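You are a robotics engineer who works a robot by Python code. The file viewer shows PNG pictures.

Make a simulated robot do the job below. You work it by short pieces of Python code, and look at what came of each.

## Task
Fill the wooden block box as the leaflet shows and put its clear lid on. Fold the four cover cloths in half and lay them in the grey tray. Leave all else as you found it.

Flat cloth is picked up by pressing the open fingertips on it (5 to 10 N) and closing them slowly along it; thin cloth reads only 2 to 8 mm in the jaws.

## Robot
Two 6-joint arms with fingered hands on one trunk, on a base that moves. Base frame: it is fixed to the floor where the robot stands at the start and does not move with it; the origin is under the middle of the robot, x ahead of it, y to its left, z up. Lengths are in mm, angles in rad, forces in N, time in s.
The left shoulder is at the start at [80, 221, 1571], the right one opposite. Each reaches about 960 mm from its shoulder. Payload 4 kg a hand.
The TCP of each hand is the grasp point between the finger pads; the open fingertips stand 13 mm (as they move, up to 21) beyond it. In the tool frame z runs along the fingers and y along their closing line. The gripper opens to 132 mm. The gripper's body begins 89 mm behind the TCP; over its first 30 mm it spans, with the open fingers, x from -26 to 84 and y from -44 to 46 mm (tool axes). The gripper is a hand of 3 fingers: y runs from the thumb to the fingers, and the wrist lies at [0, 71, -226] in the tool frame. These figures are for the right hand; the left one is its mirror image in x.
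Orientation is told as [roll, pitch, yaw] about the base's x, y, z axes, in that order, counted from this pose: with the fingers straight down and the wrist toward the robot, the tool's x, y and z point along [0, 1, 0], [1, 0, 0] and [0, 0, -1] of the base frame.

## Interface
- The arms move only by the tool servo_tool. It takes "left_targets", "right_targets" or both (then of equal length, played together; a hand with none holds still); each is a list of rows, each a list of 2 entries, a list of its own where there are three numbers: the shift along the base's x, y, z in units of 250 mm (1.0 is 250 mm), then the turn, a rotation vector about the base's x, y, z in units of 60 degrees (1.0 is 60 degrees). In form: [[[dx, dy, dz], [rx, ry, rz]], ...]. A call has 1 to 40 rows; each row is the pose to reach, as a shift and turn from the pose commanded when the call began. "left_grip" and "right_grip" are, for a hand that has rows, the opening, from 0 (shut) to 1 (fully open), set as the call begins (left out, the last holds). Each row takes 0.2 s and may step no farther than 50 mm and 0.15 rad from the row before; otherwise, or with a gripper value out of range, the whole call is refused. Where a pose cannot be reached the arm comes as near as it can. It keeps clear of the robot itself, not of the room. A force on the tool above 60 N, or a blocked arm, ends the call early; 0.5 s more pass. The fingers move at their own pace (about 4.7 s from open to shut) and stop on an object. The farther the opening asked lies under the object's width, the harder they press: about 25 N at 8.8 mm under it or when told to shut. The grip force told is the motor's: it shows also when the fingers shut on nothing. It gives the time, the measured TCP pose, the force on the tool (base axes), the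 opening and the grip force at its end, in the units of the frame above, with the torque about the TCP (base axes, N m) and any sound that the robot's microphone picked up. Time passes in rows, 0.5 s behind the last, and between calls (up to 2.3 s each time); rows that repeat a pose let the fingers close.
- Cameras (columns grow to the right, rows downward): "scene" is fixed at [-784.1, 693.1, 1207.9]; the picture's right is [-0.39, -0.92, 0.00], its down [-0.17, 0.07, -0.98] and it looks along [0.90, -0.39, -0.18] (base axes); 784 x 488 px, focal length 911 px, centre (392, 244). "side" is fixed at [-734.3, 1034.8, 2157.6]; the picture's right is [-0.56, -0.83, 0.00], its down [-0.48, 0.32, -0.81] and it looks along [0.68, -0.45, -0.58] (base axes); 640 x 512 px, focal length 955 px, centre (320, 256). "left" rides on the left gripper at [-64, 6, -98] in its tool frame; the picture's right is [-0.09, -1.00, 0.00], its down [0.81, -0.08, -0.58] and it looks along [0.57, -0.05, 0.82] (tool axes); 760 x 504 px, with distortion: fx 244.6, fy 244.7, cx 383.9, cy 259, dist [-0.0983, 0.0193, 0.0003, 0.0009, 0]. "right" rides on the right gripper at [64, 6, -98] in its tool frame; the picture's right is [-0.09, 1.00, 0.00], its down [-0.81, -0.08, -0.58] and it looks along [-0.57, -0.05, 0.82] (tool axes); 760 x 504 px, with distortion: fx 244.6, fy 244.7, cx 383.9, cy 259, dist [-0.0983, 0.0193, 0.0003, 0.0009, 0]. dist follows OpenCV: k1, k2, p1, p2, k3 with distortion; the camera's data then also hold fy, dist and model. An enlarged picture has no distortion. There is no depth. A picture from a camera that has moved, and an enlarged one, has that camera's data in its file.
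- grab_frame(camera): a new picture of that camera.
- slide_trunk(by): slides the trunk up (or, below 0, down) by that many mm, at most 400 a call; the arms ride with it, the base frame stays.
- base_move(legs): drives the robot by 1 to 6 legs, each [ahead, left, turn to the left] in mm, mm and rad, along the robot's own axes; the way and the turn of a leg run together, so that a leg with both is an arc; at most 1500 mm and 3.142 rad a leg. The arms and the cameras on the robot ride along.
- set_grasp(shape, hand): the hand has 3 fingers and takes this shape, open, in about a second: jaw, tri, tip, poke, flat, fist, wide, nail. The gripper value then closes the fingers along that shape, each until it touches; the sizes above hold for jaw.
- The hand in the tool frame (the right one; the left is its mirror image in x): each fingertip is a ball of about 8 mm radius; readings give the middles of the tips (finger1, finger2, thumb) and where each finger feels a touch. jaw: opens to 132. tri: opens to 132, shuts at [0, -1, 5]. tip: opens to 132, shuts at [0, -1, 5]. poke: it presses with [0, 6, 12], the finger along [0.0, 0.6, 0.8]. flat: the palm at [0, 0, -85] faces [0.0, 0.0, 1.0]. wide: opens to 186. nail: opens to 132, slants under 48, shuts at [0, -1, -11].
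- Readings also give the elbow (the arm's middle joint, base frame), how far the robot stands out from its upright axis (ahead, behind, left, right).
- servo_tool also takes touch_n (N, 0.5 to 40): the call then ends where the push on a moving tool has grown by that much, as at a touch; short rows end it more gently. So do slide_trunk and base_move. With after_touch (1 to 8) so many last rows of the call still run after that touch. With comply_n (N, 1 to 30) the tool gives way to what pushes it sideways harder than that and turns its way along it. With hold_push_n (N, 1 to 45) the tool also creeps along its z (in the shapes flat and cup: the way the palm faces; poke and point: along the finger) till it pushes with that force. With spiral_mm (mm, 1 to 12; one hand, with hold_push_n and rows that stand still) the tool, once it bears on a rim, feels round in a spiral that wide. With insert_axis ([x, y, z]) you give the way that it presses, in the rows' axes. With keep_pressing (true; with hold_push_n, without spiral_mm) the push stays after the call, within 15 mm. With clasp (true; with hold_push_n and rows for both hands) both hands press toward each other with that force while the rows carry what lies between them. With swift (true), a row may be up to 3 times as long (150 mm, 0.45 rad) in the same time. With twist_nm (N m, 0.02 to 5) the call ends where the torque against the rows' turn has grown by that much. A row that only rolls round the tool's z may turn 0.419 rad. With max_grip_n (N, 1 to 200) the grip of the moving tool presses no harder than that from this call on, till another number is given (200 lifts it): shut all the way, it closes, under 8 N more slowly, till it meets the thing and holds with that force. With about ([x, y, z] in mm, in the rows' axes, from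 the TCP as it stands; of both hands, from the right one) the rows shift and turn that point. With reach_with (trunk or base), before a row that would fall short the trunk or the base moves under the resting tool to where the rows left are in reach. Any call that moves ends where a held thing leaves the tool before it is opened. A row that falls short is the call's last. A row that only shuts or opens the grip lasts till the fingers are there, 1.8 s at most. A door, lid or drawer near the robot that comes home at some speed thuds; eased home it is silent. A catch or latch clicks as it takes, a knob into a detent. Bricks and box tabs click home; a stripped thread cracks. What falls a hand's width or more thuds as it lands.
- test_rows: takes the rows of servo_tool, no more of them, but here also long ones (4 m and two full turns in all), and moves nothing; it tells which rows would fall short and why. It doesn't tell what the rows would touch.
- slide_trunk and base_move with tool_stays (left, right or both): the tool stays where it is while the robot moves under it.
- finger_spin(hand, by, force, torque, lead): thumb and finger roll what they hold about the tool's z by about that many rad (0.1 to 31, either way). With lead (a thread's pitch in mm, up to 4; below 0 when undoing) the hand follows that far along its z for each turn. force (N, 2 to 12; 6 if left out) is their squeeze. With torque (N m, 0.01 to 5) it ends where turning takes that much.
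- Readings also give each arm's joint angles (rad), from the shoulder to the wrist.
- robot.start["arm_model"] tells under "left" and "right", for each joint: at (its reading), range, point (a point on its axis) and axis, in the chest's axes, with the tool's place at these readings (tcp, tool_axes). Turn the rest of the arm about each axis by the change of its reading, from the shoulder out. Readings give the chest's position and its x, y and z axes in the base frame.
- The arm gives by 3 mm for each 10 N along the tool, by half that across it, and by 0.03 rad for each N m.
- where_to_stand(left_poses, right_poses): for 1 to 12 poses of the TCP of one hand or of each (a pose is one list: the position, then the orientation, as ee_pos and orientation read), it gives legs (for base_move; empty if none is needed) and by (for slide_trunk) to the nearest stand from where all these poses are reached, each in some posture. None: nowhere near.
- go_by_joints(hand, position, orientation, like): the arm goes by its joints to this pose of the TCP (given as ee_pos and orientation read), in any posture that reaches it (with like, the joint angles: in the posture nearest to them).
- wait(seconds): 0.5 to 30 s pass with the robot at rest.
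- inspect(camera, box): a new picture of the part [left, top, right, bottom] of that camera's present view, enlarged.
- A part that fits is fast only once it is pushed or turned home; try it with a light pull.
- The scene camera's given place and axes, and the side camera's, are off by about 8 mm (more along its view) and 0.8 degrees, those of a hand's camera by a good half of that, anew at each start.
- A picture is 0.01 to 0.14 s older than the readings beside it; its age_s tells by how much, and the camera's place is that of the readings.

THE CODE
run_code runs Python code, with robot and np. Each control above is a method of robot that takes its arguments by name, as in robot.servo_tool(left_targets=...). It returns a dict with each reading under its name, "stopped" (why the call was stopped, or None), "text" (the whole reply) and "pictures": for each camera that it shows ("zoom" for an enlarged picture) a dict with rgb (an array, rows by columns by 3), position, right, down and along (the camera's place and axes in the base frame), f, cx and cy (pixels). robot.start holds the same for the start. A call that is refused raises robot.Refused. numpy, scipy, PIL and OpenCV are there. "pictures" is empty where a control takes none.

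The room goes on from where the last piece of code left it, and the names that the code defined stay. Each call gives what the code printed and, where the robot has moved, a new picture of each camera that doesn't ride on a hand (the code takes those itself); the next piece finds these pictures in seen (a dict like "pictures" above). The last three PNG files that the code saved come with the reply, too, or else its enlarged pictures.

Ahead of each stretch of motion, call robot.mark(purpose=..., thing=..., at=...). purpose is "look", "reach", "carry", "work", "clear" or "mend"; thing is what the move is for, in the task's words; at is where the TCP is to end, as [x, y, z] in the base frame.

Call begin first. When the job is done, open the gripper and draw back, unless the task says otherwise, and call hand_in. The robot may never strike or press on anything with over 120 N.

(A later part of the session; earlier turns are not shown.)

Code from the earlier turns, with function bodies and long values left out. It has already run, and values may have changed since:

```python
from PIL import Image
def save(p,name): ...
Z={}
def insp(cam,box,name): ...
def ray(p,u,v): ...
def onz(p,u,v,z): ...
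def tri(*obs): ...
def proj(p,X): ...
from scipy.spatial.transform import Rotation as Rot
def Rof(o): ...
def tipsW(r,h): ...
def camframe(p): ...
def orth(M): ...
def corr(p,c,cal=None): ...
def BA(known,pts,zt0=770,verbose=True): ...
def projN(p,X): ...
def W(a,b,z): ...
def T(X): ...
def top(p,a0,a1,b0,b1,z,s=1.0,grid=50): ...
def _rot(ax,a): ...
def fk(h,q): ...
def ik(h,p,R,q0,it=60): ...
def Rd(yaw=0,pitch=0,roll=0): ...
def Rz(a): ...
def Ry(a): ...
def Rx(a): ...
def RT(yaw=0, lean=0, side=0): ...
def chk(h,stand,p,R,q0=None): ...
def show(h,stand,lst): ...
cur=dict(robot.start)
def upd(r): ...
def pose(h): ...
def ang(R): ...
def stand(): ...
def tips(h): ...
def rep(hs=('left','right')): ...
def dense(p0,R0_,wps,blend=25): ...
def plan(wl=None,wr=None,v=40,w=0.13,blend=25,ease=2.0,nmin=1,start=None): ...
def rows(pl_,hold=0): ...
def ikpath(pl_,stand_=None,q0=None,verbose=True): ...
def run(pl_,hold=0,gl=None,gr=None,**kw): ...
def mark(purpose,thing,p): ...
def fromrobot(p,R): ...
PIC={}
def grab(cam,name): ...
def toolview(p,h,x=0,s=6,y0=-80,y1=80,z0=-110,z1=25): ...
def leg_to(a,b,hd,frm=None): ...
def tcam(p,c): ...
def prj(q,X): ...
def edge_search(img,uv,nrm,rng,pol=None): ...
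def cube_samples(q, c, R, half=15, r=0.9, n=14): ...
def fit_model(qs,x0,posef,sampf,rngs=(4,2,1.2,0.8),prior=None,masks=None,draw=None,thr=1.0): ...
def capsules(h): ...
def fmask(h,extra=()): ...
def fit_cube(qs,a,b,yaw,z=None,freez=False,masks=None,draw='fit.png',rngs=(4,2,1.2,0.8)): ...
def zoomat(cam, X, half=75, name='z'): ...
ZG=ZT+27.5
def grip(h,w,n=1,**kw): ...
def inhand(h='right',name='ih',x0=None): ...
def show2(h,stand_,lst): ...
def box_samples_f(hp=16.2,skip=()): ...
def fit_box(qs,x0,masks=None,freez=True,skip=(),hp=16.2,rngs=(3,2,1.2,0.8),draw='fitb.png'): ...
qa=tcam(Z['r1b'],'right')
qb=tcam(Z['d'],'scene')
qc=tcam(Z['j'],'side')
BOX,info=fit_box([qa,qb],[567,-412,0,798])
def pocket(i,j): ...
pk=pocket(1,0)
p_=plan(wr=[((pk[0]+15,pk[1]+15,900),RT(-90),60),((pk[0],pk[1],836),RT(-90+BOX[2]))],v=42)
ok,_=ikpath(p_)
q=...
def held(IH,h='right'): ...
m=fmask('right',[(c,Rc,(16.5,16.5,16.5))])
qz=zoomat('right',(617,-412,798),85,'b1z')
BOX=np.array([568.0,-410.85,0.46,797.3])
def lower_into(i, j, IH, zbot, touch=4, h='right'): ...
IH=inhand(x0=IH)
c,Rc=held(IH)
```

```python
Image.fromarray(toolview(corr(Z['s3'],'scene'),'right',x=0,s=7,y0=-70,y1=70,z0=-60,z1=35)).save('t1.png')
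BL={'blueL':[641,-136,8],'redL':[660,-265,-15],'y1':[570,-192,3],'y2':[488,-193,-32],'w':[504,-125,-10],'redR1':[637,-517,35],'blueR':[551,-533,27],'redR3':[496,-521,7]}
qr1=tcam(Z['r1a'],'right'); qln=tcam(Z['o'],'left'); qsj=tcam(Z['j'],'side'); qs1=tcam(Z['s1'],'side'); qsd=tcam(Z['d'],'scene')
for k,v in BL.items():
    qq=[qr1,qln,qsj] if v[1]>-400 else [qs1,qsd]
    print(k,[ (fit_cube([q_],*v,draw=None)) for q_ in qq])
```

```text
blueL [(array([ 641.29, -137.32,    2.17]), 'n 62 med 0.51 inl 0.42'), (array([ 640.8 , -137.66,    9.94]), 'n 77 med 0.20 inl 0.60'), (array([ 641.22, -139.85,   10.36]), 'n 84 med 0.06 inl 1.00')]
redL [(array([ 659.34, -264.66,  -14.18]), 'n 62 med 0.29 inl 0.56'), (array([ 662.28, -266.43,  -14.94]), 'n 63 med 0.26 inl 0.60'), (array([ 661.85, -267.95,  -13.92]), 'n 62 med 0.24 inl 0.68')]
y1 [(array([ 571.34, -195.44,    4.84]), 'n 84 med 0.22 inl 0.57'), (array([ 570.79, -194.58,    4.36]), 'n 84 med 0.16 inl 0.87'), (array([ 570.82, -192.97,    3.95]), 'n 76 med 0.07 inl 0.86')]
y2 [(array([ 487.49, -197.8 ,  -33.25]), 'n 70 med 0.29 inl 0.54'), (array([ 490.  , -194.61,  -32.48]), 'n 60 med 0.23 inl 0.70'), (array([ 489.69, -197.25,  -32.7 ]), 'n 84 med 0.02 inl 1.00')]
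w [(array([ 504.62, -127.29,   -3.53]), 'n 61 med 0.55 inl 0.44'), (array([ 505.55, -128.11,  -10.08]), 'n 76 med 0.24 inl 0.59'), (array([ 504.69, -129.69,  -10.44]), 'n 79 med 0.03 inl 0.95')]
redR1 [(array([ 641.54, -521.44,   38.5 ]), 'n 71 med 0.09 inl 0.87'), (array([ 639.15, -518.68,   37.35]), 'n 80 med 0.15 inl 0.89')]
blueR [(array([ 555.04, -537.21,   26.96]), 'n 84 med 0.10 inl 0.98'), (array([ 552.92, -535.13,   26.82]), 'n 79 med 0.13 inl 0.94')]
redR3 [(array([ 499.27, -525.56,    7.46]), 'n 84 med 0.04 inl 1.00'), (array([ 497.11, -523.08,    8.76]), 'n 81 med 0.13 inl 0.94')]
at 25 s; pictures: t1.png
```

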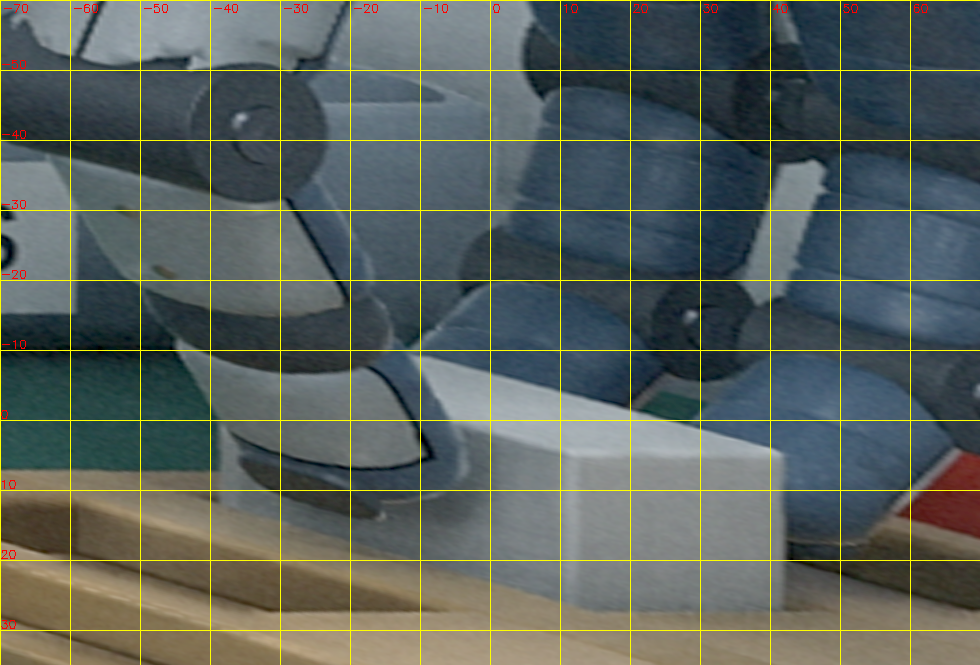

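```python
BL.update({'blueL':[641,-138,10],'redL':[661,-266,-14],'y1':[571,-194,4.3],'y2':[489.5,-196,-32.7],'w':[505,-128,-10.3],'redR1':[638.3,-515.8,37.3],'blueR':[552,-532,27],'redR3':[496.5,-520.5,8]})
OPEN=48
def goto_block(nm,yaw,thing,zc=852,lean=0,pre=2,via=None,v=40,zg=None):
    zg=ZG if zg is None else zg
    a,b,_=BL[nm]; p,R=pose('right'); Rt=RT(yaw)
    Rm=Ry(-np.radians(lean))
    wp=[((p[0],p[1],zc),Rm@R,22)]+(via or [])+[((a,b,zc),Rm@Rt,22),((a,b,zg),Rt)]
    p_=plan(wr=wp,v=v); p_['right']=[(p,R)]*pre+p_['right']
    ok,_=ikpath(p_); assert ok
    mark('reach',thing,(a,b,zg)); run(p_,gr=OPEN); rep(['right'])
    return look_block(nm)
def look_block(nm):
    a,b,y=BL[nm]; q=zoomat('right',(a,b,797),70,'g')
    x,info=fit_cube([q],a,b,y,z=796.8,masks=[fmask('right')],rngs=(5,3,2,1.2,0.8)); p,R=pose('right')
    print('block',x,info,'in tool',R.T@(np.array([x[0],x[1],796.8])-p),'dyaw',((x[2]-ang(R)[0])+45)%90-45); BL[nm]=list(x); return x
mark('clear','white block',(618,-411,852))
grip('right',40); rep(['right'])
goto_block('blueL',-80,'blue block',pre=0)
```

```text
t 26.4 stopped None stand [ 259.4 -238.9    0.3 1580.8]
  right [ 618.2 -410.8  815.9] ypr [-89.55  -0.29   0.11] w 40.8 g 0.1 F [-0.12 -0.16 -0.3 ] M [ 0.04 -0.03  0.  ] tips [[11.9, 27.2, 5.5], [-11.8, 28.7, 5.5], [0.0, -28.8, 4.2]]
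right 11 rows; max err 0.0 min marg 0.61 maxdq 0.16 min b of arm -482 end q [-0.67  0.2   0.91  0.8  -0.9   1.63] 
t 29.2 stopped None stand [ 259.3 -239.     0.3 1580.8]
  right [ 640.9 -138.1  810.4] ypr [-79.93   0.41  -0.04] w 48.1 g 0.1 F [ 0.6   0.31 -0.1 ] M [-0.05  0.11  0.02] tips [[13.1, 31.9, 5.0], [-12.2, 32.3, 4.4], [0.8, -32.0, 4.2]]
block [ 641.35 -140.89   10.36] n 84 med 0.10 inl 0.95 in tool [-0.14  2.79 13.6 ] dyaw 0.28677144939459254
at 29 s; pictures: scene, side, fit.png
```

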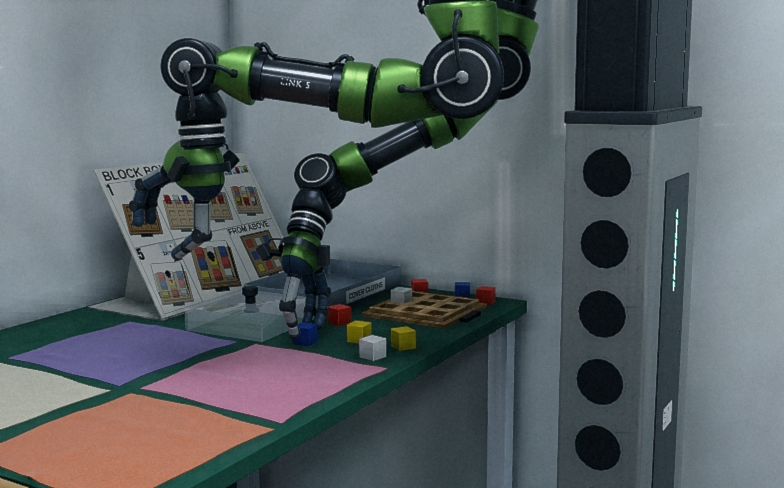

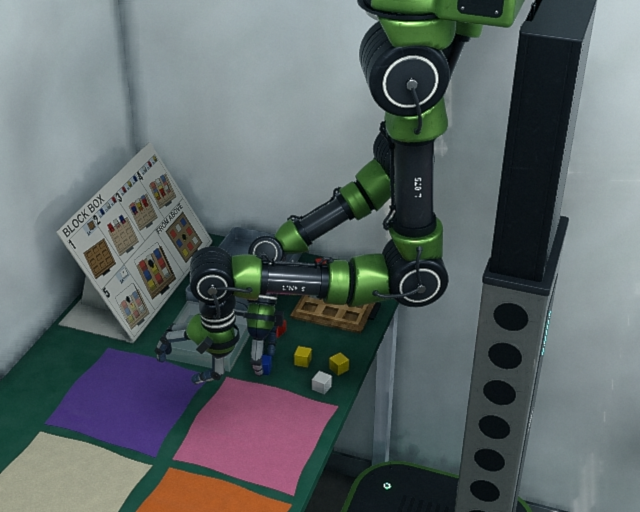

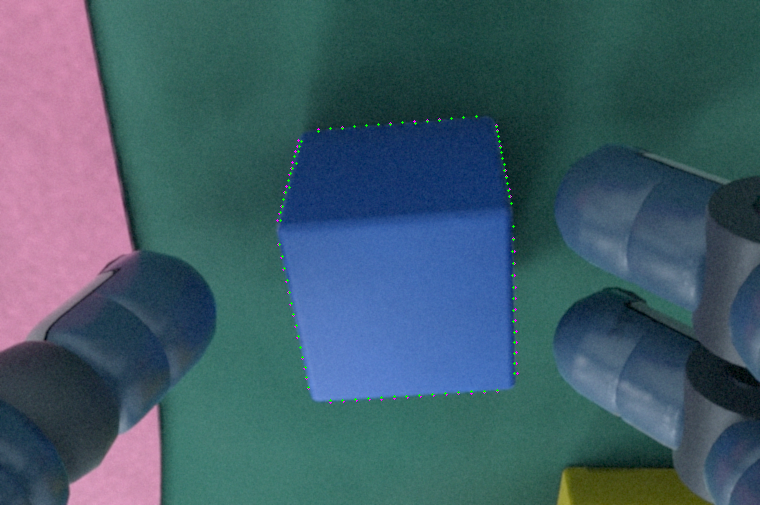

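```python
PLACED=[(1,0)]
def close_on(nm,zg=None):
    zg=ZG if zg is None else zg
    a,b,y=BL[nm]; p,R=pose('right'); tgt=np.array([a,b,zg]); dy=((y-ang(R)[0])+45)%90-45
    R2=Rz(np.radians(dy))@R if abs(dy)>1.0 else R
    if np.linalg.norm((tgt-p)[:2])>0.9 or abs(dy)>1.0: run({'right':[(tgt,R2)]},hold=4,gr=0,max_grip_n=15)
    else: grip('right',0,max_grip_n=15)
    rep(['right']); print(cur.get('right_touch'))
def carry(i,j,yaw,thing,zc=860,lean=6,via=None,v=40,zh=834):
    global IH
    p,R=pose('right'); pk=pocket(i,j); Rt=RT(yaw+BOX[2]); Rm=Ry(-np.radians(lean))
    wp=[((p[0],p[1],p[2]+12),R,6),((p[0],p[1],zc),Rm@R,22)]+(via or [])+[((pk[0],pk[1],zc),Rm@Rt,18),((pk[0],pk[1],zh),Rt)]
    p_=plan(wr=wp,v=v); ok,_=ikpath(p_); assert ok
    mark('carry',thing,(pk[0],pk[1],816.5)); run(p_); rep(['right'])
    return measure(i,j)
def measure(i,j):
    global IH,BOXm
    IH=inhand(); c,Rc=held(IH); print('block',c,ang(Rc))
    ex=[(c,Rc,(16.5,16.5,16.5))]+[(pocket(*k)+[0,0,804],np.eye(3),(17.5,17.5,16)) for k in PLACED]
    m=fmask('right',ex); pk=pocket(i,j)
    q=zoomat('right',(0.7*pk[0]+0.3*BOX[0],0.7*pk[1]+0.3*BOX[1],798),115,'b')
    x,info=fit_box([q],BOX,masks=[m],skip=PLACED); print('box',x,info)
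    x2,info=fit_box([q],BOX,masks=[m],skip=PLACED,freez=False,draw=None); print('box',x2,info)
    BOXm=x; print('pocket by new fit',np.array([x[0],x[1],0])+Rz(np.radians(x[2]))@[50.*i,50.*j,0],'old',pk,'block bottom',c+Rc@[0,0,15])
close_on('blueL')
assert 25<cur['right_width']<31
carry(1,-1,0,'blue block')
```

```text
t 30.8 stopped None stand [ 259.4 -238.9    0.3 1580.8]
  right [ 641.2 -140.1  809.3] ypr [-79.93   0.41  -0.04] w 28.7 g 14.8 F [0.47 0.65 0.1 ] M [-0.1   0.08  0.03] tips [[12.0, 21.0, 5.2], [-12.5, 20.6, 4.6], [-0.4, -21.5, 2.9]]
[[12.1, 14.4, 4.1], [-12.3, 14.4, 4.9], [-0.5, -15.1, 3.1]]
right 15 rows; max err 0.0 min marg 0.06 maxdq 0.21 min b of arm -460 end q [ 0.01 -0.    1.24 -0.01 -1.94 -0.01] 
t 34.5 stopped None stand [ 259.5 -239.     0.3 1580.8]
  right [ 617.8 -461.2  834.9] ypr [ 0.57 -0.23 -0.29] w 28.4 g 14.9 F [-0.07  0.92 -0.7 ] M [-0.13  0.01  0.03] tips [[12.0, 21.0, 5.2], [-12.5, 20.6, 4.6], [-0.4, -21.5, 2.9]]
in hand [-0.39 -1.64 12.66  0.76  0.34  0.08] n 51 med 0.06 inl 1.00
block [ 616.08 -461.71  822.25] [ 0.49 -0.99  0.04]
box [ 564.72 -411.59    0.58  797.28] n 103 med 0.12 inl 1.00
box [ 564.73 -411.59    0.59] n 103 med 0.12 inl 1.00
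pocket by new fit [ 615.22 -461.08    0.  ] old [ 618.4  -460.45    0.  ] block bottom [ 615.82 -461.7   807.25]
at 34 s; pictures: scene, side, fit.png, fitb.png
```

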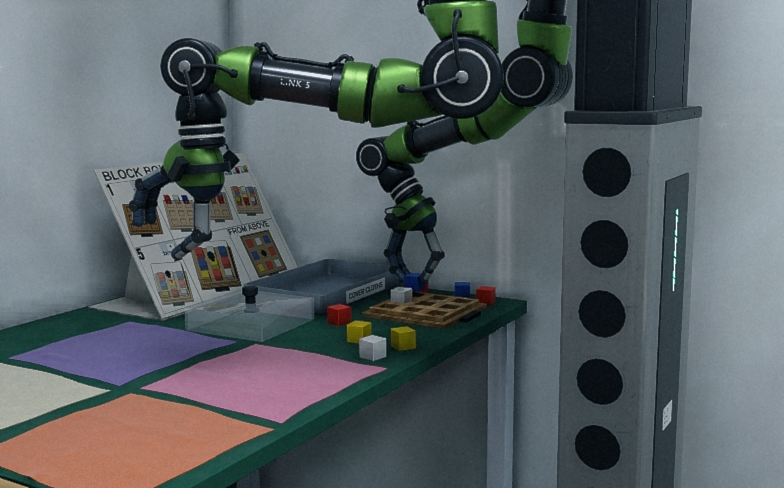

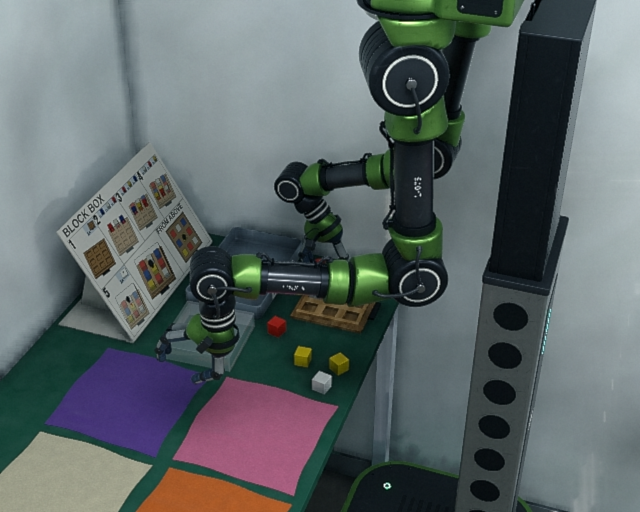

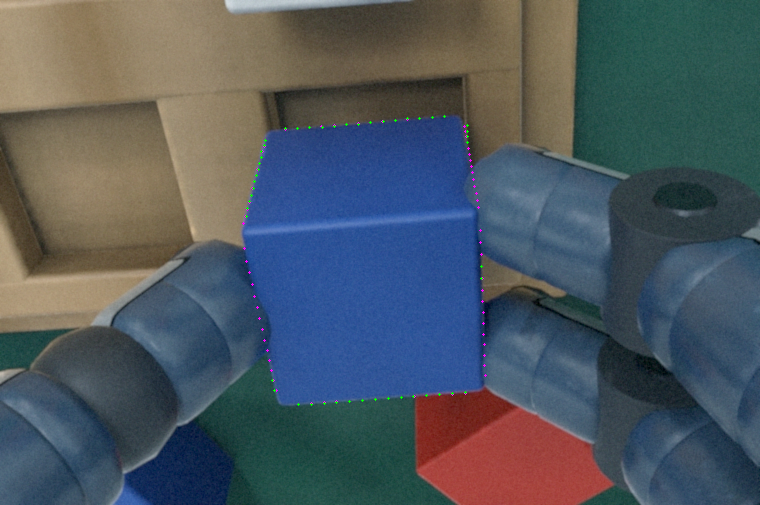

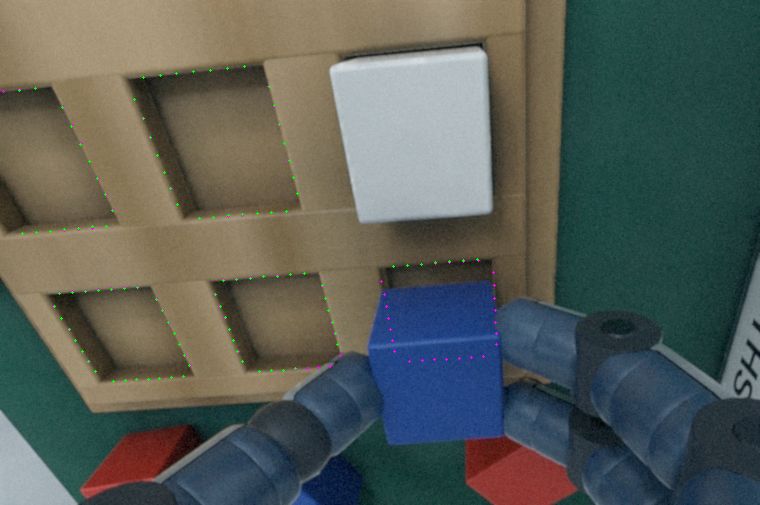

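```python
BOXY={-90:BOX.copy(),0:BOXm.copy()}; BOX=BOXm.copy()
r=lower_into(1,-1,IH,787.5)
insp('scene',[375,245,465,320],'s3')
```

```text
correction [-0.6   0.62  0.  ] dyaw 0.1 dz -19.7
bottom now [ 616.13 -461.49  788.85]
t 36.6 stopped stopped in row 6 (right hand): the force on the tool changed by as much as was asked; the commanded pose now lies on the row's line, as far along as the tool got stand [ 259.4 -238.9    0.3 1580.8]
  right [ 618.  -461.1  816.5] ypr [ 0.57 -0.11 -0.23] w 28.6 g 14.8 F [-0.24  1.04  1.8 ] M [-0.12  0.02  0.05] tips [[11.5, 19.7, 3.8], [-11.8, 19.9, 3.1], [0.4, -22.2, 3.0]]
at 37 s; pictures: scene, side, s3.png
```

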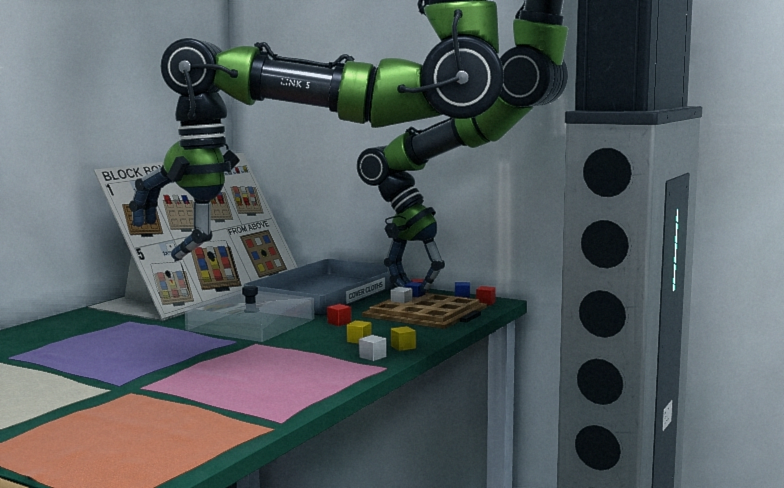

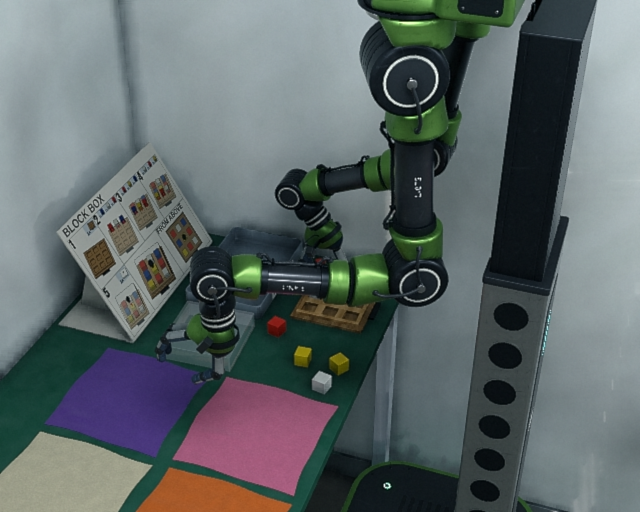

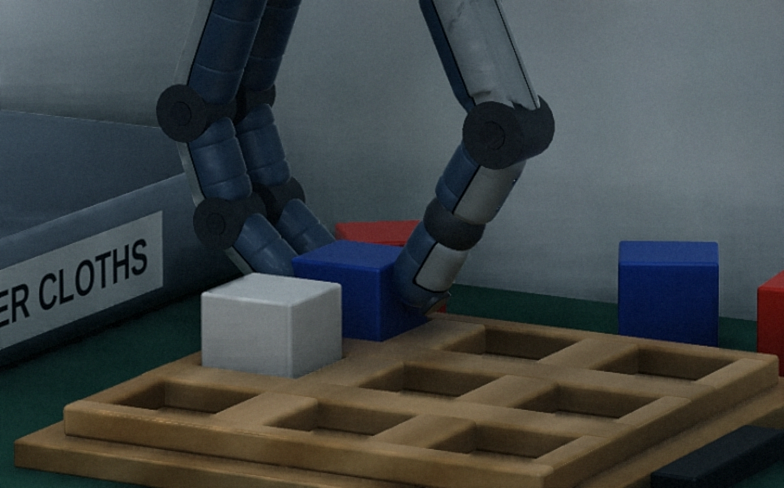

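```python
Image.fromarray(toolview(corr(Z['s3'],'scene'),'right',x=0,s=8,y0=-70,y1=30,z0=-60,z1=30)).save('t1.png')
PLACED.append((1,-1))
mark('clear','blue block',(618,-461,846))
BL['redR1']=[636.5,-516.5,37.3]
goto_block('redR1',37.3,'red block',zc=845,lean=2,pre=2)
```

```text
right 11 rows; max err 0.0 min marg 0.07 maxdq 0.13 min b of arm -501 end q [ 0.05  0.04  1.11 -0.43 -1.71 -0.63] 
t 40.2 stopped None stand [ 259.4 -238.9    0.3 1580.8]
  right [ 636.5 -516.3  809.4] ypr [37.18 -0.23  0.11] w 49.1 g 0.0 F [0.46 0.29 0.1 ] M [-0.05  0.09  0.01] tips [[11.0, 32.1, 5.7], [-11.6, 32.4, 5.4], [0.1, -33.1, 3.6]]
block [ 639.58 -523.06   38.47] n 84 med 0.07 inl 1.00 in tool [-7.34 -1.6  12.57] dyaw 1.2838301852870018
at 40 s; pictures: scene, side, t1.png, fit.png
```

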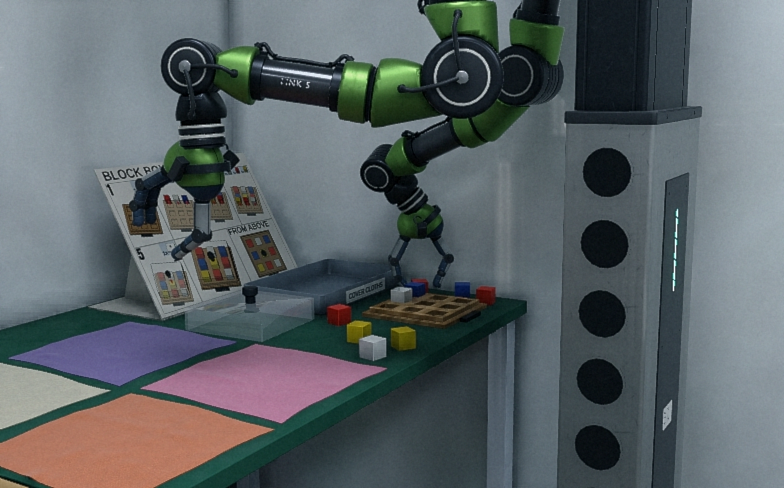

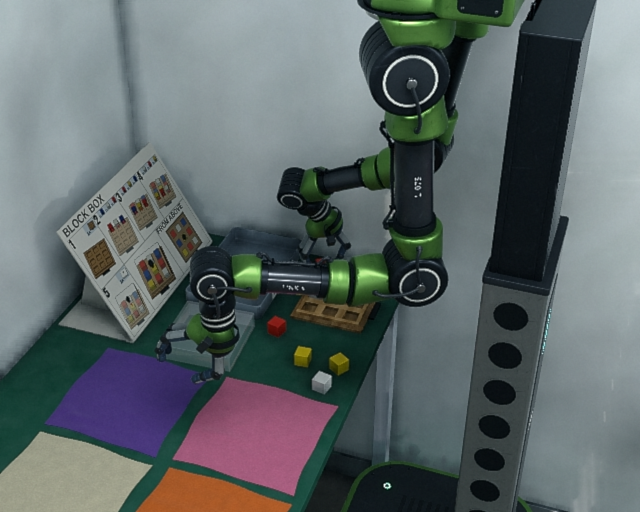

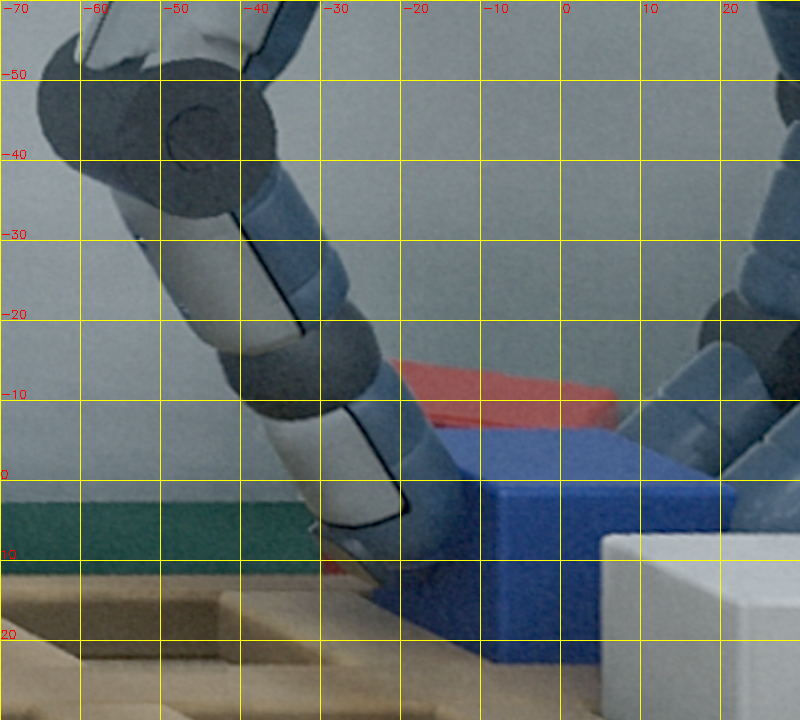

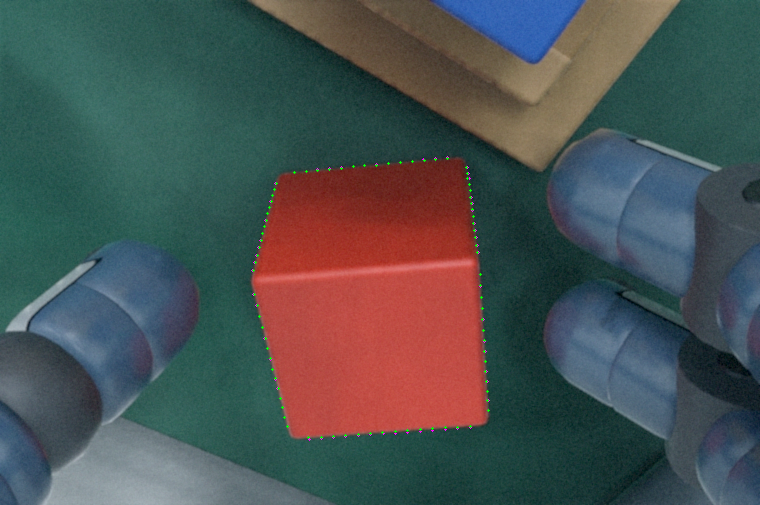

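```python
BL['blueR']=[553,-538.5,27.5]; BL['redR3']=[497.3,-527,7.5]
a,b,y=BL['redR1']
mark('reach','red block',(a,b,ZG))
run({'right':[(np.array([a,b,ZG]),RT(y))]}); close_on('redR1')
assert 25<cur['right_width']<31
carry(1,1,0,'red block',zc=858,lean=5)
```

```text
t 42.5 stopped None stand [ 259.4 -238.9    0.3 1580.8]
  right [ 639.3 -523.5  809.9] ypr [38.39  0.12  0.31] w 25.0 g 14.8 F [ 0.41  0.57 -0.1 ] M [-0.04  0.07  0.01] tips [[12.2, 19.4, 6.3], [-11.7, 20.2, 5.5], [0.7, -21.9, 2.9]]
[[11.3, 13.1, 4.4], [-12.9, 14.9, 4.7], [0.2, -16.1, 4.1]]
Traceback (most recent call last):
  File "code39", line 6, in <module>
    assert 25<cur['right_width']<31
           ^^^^^^^^^^^^^^^^^^^^^^^^
AssertionError
at 43 s; pictures: scene, side
```

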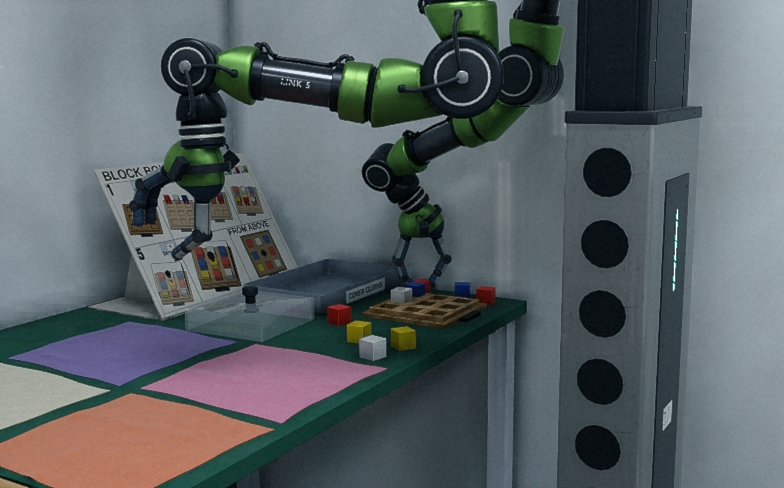

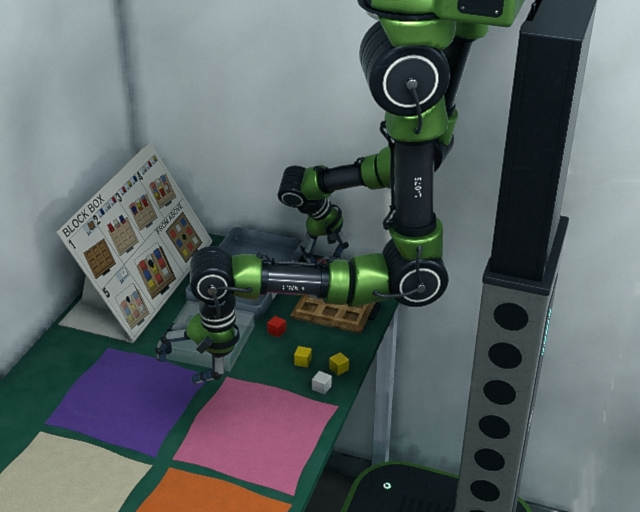

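```python
IH=inhand()
```

```text
in hand [-0.63 -2.56 13.17  1.25 -0.43 -3.71] n 50 med 0.01 inl 1.00
at 43 s; pictures: fit.png
```

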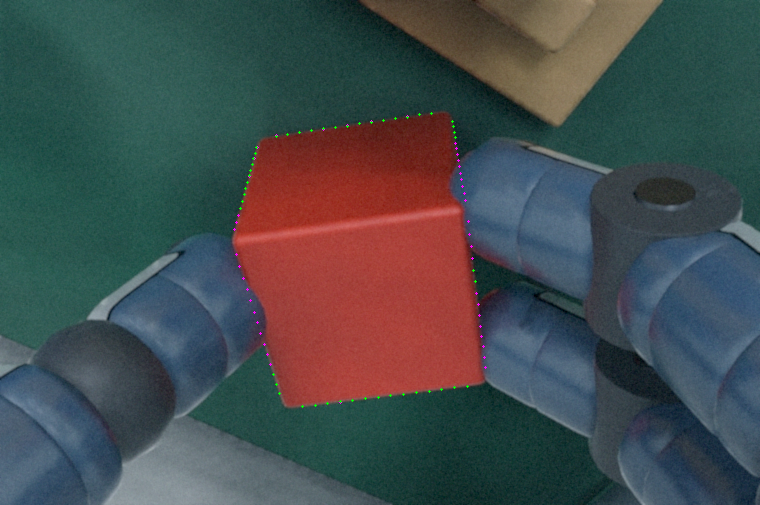

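```python
def carry(i,j,yaw,thing,zc=860,lean=6,via=None,v=40,gap=9.5):
    global IH
    p,R=pose('right'); pk=pocket(i,j); Rm=Ry(-np.radians(lean))
    Rt=RT(yaw+BOX[2]+IH[5]); off=Rt@(IH[:3]+Rot.from_rotvec(np.radians(IH[3:])).as_matrix()@[0,0,15])
    tgt=pk+[0,0,BOX[3]+gap]-off
    wp=[((p[0],p[1],p[2]+12),R,6),((p[0],p[1],zc),Rm@R,22)]+(via or [])+[((tgt[0],tgt[1],zc),Rm@Rt,18),(tgt,Rt)]
    p_=plan(wr=wp,v=v); ok,_=ikpath(p_); assert ok
    mark('carry',thing,(tgt[0],tgt[1],816.5)); run(p_); rep(['right'])
    return measure(i,j)
carry(1,1,0,'red block',zc=858,lean=5)
```

```text
right 10 rows; max err 0.0 min marg 0.06 maxdq 0.19 min b of arm -508 end q [-0.26  0.03  1.21  0.22 -1.91  0.32] 
t 45.1 stopped None stand [ 259.4 -238.9    0.3 1580.8]
  right [ 617.5 -359.6  835.8] ypr [-3.04 -0.01 -0.23] w 24.8 g 14.8 F [-0.08  0.06 -0.4 ] M [-0.01 -0.    0.01] tips [[12.2, 19.4, 6.3], [-11.7, 20.2, 5.5], [0.7, -21.9, 2.9]]
in hand [-1.91 -2.39 14.03  0.8   1.1  -3.77] n 48 med 0.03 inl 1.00
block [ 615.01 -361.47  821.78] [ 0.72 -0.79  0.89]
box [ 565.01 -411.73    0.58  796.96] n 110 med 0.10 inl 0.92
box [ 565.19 -411.53    0.55] n 112 med 0.14 inl 0.94
pocket by new fit [ 614.51 -361.23    0.  ] old [ 614.2  -361.09    0.  ] block bottom [ 614.8  -361.24  806.78]
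at 45 s; pictures: scene, side, fit.png, fitb.png
```

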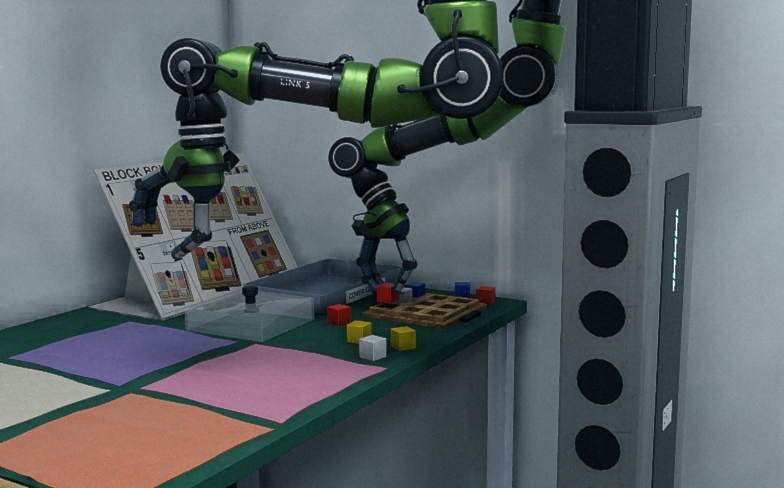

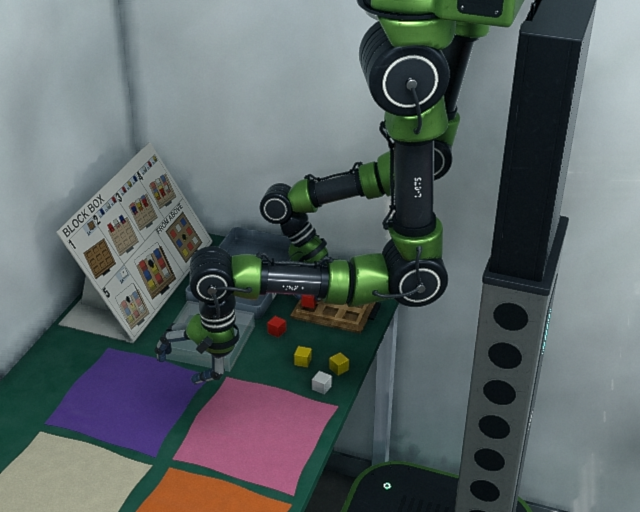

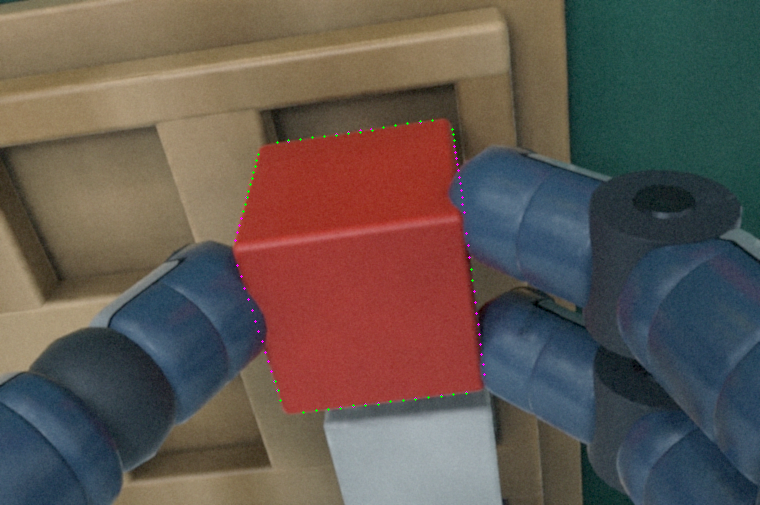

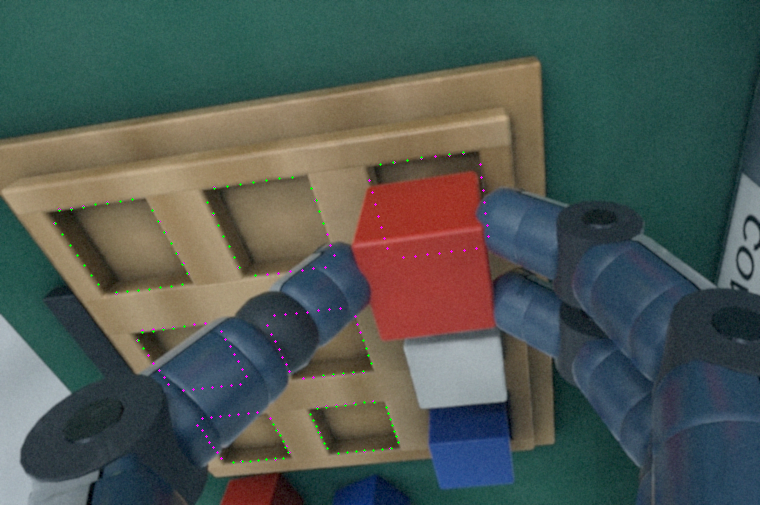

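```python
BOX=BOXm.copy()
r=lower_into(1,1,IH,787.5)
c,Rc=held(IH)
if (c+Rc@[0,0,15])[2]<790.5:
    PLACED.append((1,1))
    BL['redL']=[661.5,-268,-14]
    goto_block('redL',76,'red block',zc=847,lean=2,pre=2)
```

```text
correction [-0.29  0.01  0.  ] dyaw -0.15 dz -19.3
bottom now [ 614.77 -361.88  788.89]
t 47.2 stopped stopped in row 6 (right hand): the force on the tool changed by as much as was asked; the commanded pose now lies on the row's line, as far along as the tool got stand [ 259.3 -239.     0.3 1580.7]
  right [ 617.5 -360.3  817.9] ypr [-3.04 -0.13 -0.22] w 25.0 g 15.2 F [-0.43  0.43  0.3 ] M [-0.07 -0.02  0.01] tips [[12.4, 19.0, 5.1], [-12.5, 19.8, 4.6], [0.7, -21.9, 2.9]]
right 17 rows; max err 0.0 min marg 0.06 maxdq 0.19 min b of arm -447 end q [-0.65  0.29  0.78 -0.41 -1.64 -0.58] 
t 52.1 stopped None stand [ 259.4 -238.9    0.3 1580.8]
  right [ 661.1 -267.3  809.6] ypr [75.97  0.08 -0.14] w 47.5 g 0.0 F [ 0.1  0.3 -0.1] M [-0.05  0.03 -0.01] tips [[11.7, 33.6, 6.0], [-12.1, 31.3, 6.0], [-0.4, -33.3, 4.4]]
block [ 659.27 -270.49  -13.87] n 84 med 0.03 inl 1.00 in tool [ 0.98 -3.52 12.81] dyaw 0.15218783498615096
at 52 s; pictures: scene, side, fit.png
```

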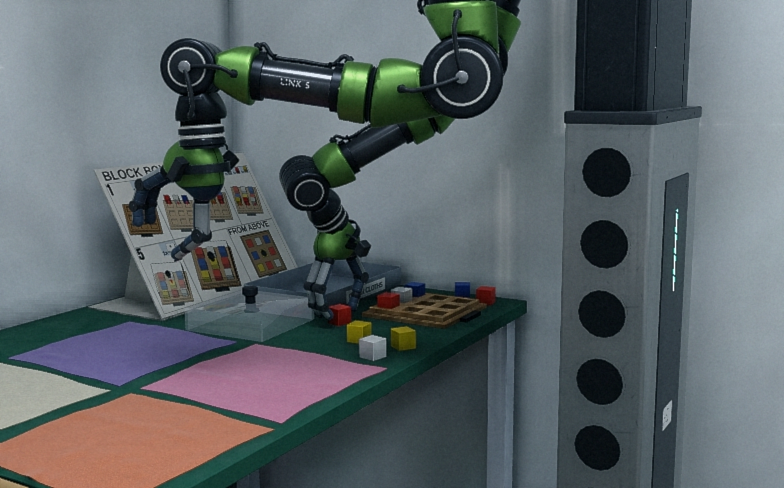

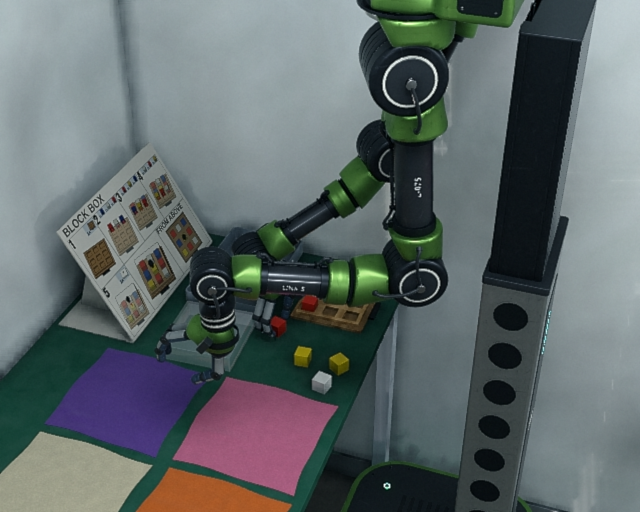

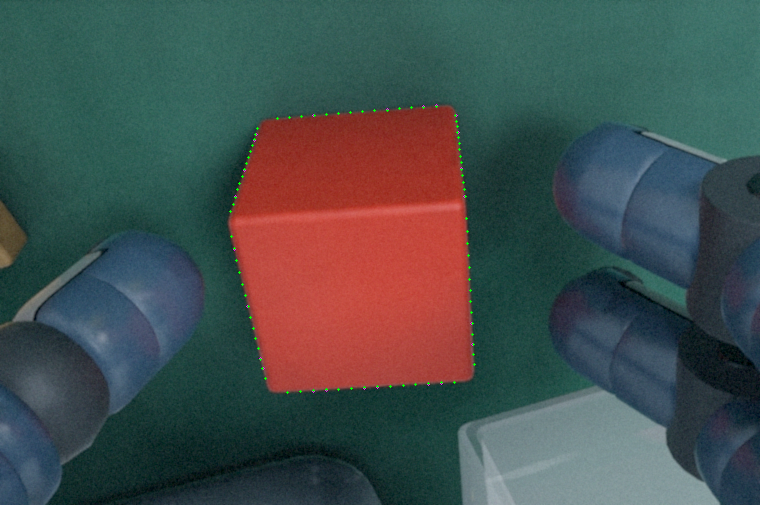

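```python
def pick(nm,zg=None):
    global IH
    close_on(nm,zg); assert 23<cur['right_width']<31; IH=inhand()
pick('redL')
BOX=np.array([564.8,-413,0.55,797.2])
carry(0,-1,90,'red block',zc=860,lean=0)
```

```text
t 53.6 stopped None stand [ 259.3 -239.     0.3 1580.8]
  right [ 659.1 -270.5  809.4] ypr [75.97  0.08 -0.14] w 25.7 g 15.1 F [0.35 0.49 0.1 ] M [-0.06  0.07  0.01] tips [[11.8, 20.1, 5.6], [-12.0, 19.6, 4.7], [-0.3, -22.4, 2.5]]
[[11.5, 13.9, 5.1], [-11.1, 13.9, 5.3], [-0.6, -16.2, 3.7]]
in hand [-0.32 -2.17 11.87  1.24 -0.19  0.72] n 50 med 0.01 inl 1.00
right 9 rows; max err 0.0 min marg 0.18 maxdq 0.19 min b of arm -485 end q [-0.3  -0.3   1.52 -0.67 -1.48 -1.14] 
t 55.9 stopped None stand [ 259.4 -238.9    0.3 1580.8]
  right [ 564.8 -461.1  834. ] ypr [91.16 -0.    0.11] w 25.7 g 14.5 F [-0.24  0.18 -0.5 ] M [-0.04 -0.03  0.02] tips [[12.2, 20.4, 4.8], [-12.0, 19.6, 4.7], [-0.3, -22.4, 2.5]]
in hand [-0.52 -2.12 12.64  0.46  1.78  0.13] n 50 med 0.03 inl 1.00
block [ 565.35 -463.23  821.35] [91.03 -1.77 -0.38]
box [ 565.41 -413.54    0.61  797.05] n 98 med 0.11 inl 0.92
box [ 565.36 -413.6     0.58] n 96 med 0.12 inl 0.92
pocket by new fit [ 565.94 -463.53    0.  ] old [ 565.28 -463.      0.  ] block bottom [ 564.88 -463.33  806.36]
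at 56 s; pictures: scene, side, fit.png, fitb.png
```

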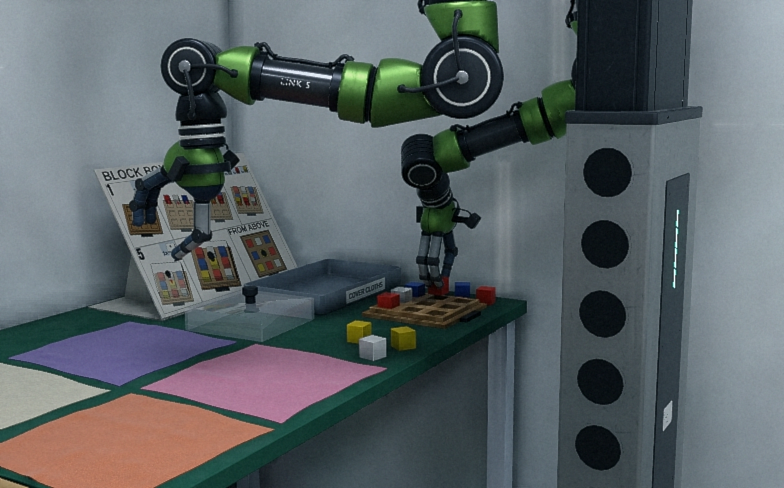

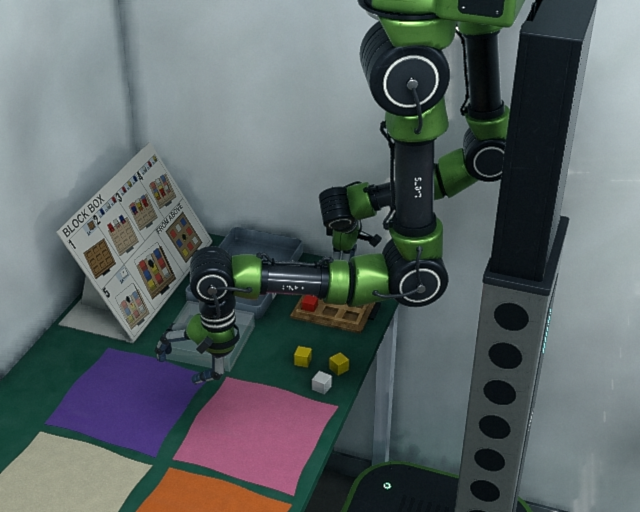

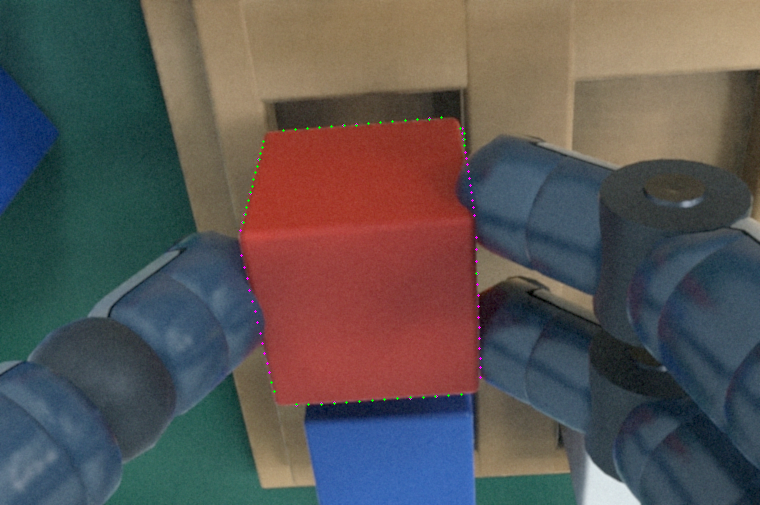

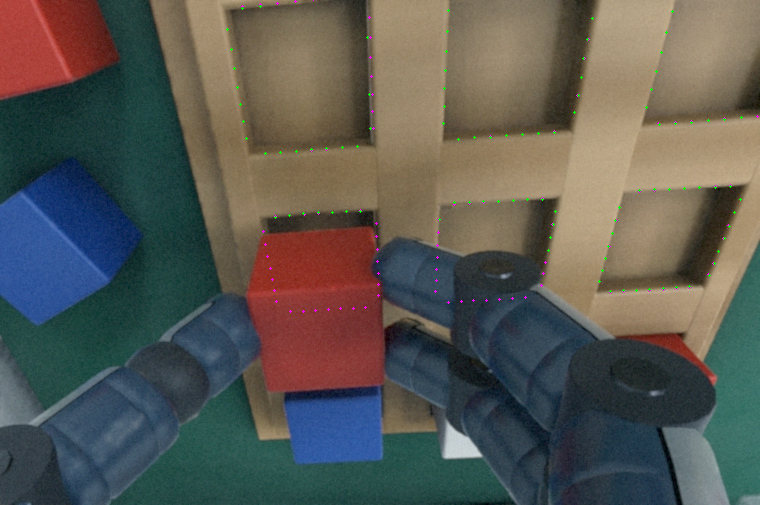

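```python
for nm in ('blueR','redR3'):
    a,b,y=BL[nm]; qq=zoomat('right',(a,b,797),85,nm); print(nm,fit_cube([qq],a,b,y,z=796.8,draw=None,masks=[fmask('right')],rngs=(5,3,2,1.2,0.8)))
BOX=BOXm.copy()
r=lower_into(0,-1,IH,787.5)
c,Rc=held(IH)
if (c+Rc@[0,0,15])[2]<790.5:
    PLACED.append((0,-1))
    BL['y1']=[569,-196.5,4.3]
    goto_block('y1',94.3,'yellow block',zc=847,lean=0,pre=2,zg=ZG+1)
```

```text
blueR (array([ 553.33, -541.12,   26.74]), 'n 84 med 0.06 inl 0.98')
redR3 (array([ 497.86, -529.19,    8.01]), 'n 84 med 0.08 inl 1.00')
correction [ 1.06 -0.21  0.  ] dyaw -0.42 dz -18.9
bottom now [ 566.19 -463.96  788.87]
t 57.5 stopped None stand [ 259.3 -239.     0.3 1580.9]
  right [ 566.1 -461.7  816.5] ypr [91.16 -0.   -0.  ] w 25.7 g 15.2 F [-0.34 -0.12  3.6 ] M [0.03 0.   0.02] tips [[12.2, 20.4, 4.8], [-12.0, 19.6, 4.7], [-0.3, -22.4, 2.5]]
right 12 rows; max err 0.0 min marg 0.19 maxdq 0.17 min b of arm -489 end q [-0.98  0.2   0.92 -0.41 -1.69 -0.59] 
t 61.3 stopped None stand [ 259.3 -239.     0.3 1580.8]
  right [ 568.6 -195.5  809.6] ypr [93.74 -0.01  0.17] w 47.0 g 0.0 F [0.29 0.4  0.1 ] M [-0.08  0.04  0.01] tips [[12.8, 32.9, 6.2], [-13.0, 32.2, 5.8], [0.2, -33.0, 2.9]]
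block [ 568.36 -195.94    4.22] n 84 med 0.08 inl 1.00 in tool [ 0.24 -0.42 12.8 ] dyaw 0.4836600142273113
at 61 s; pictures: scene, side, fit.png
```

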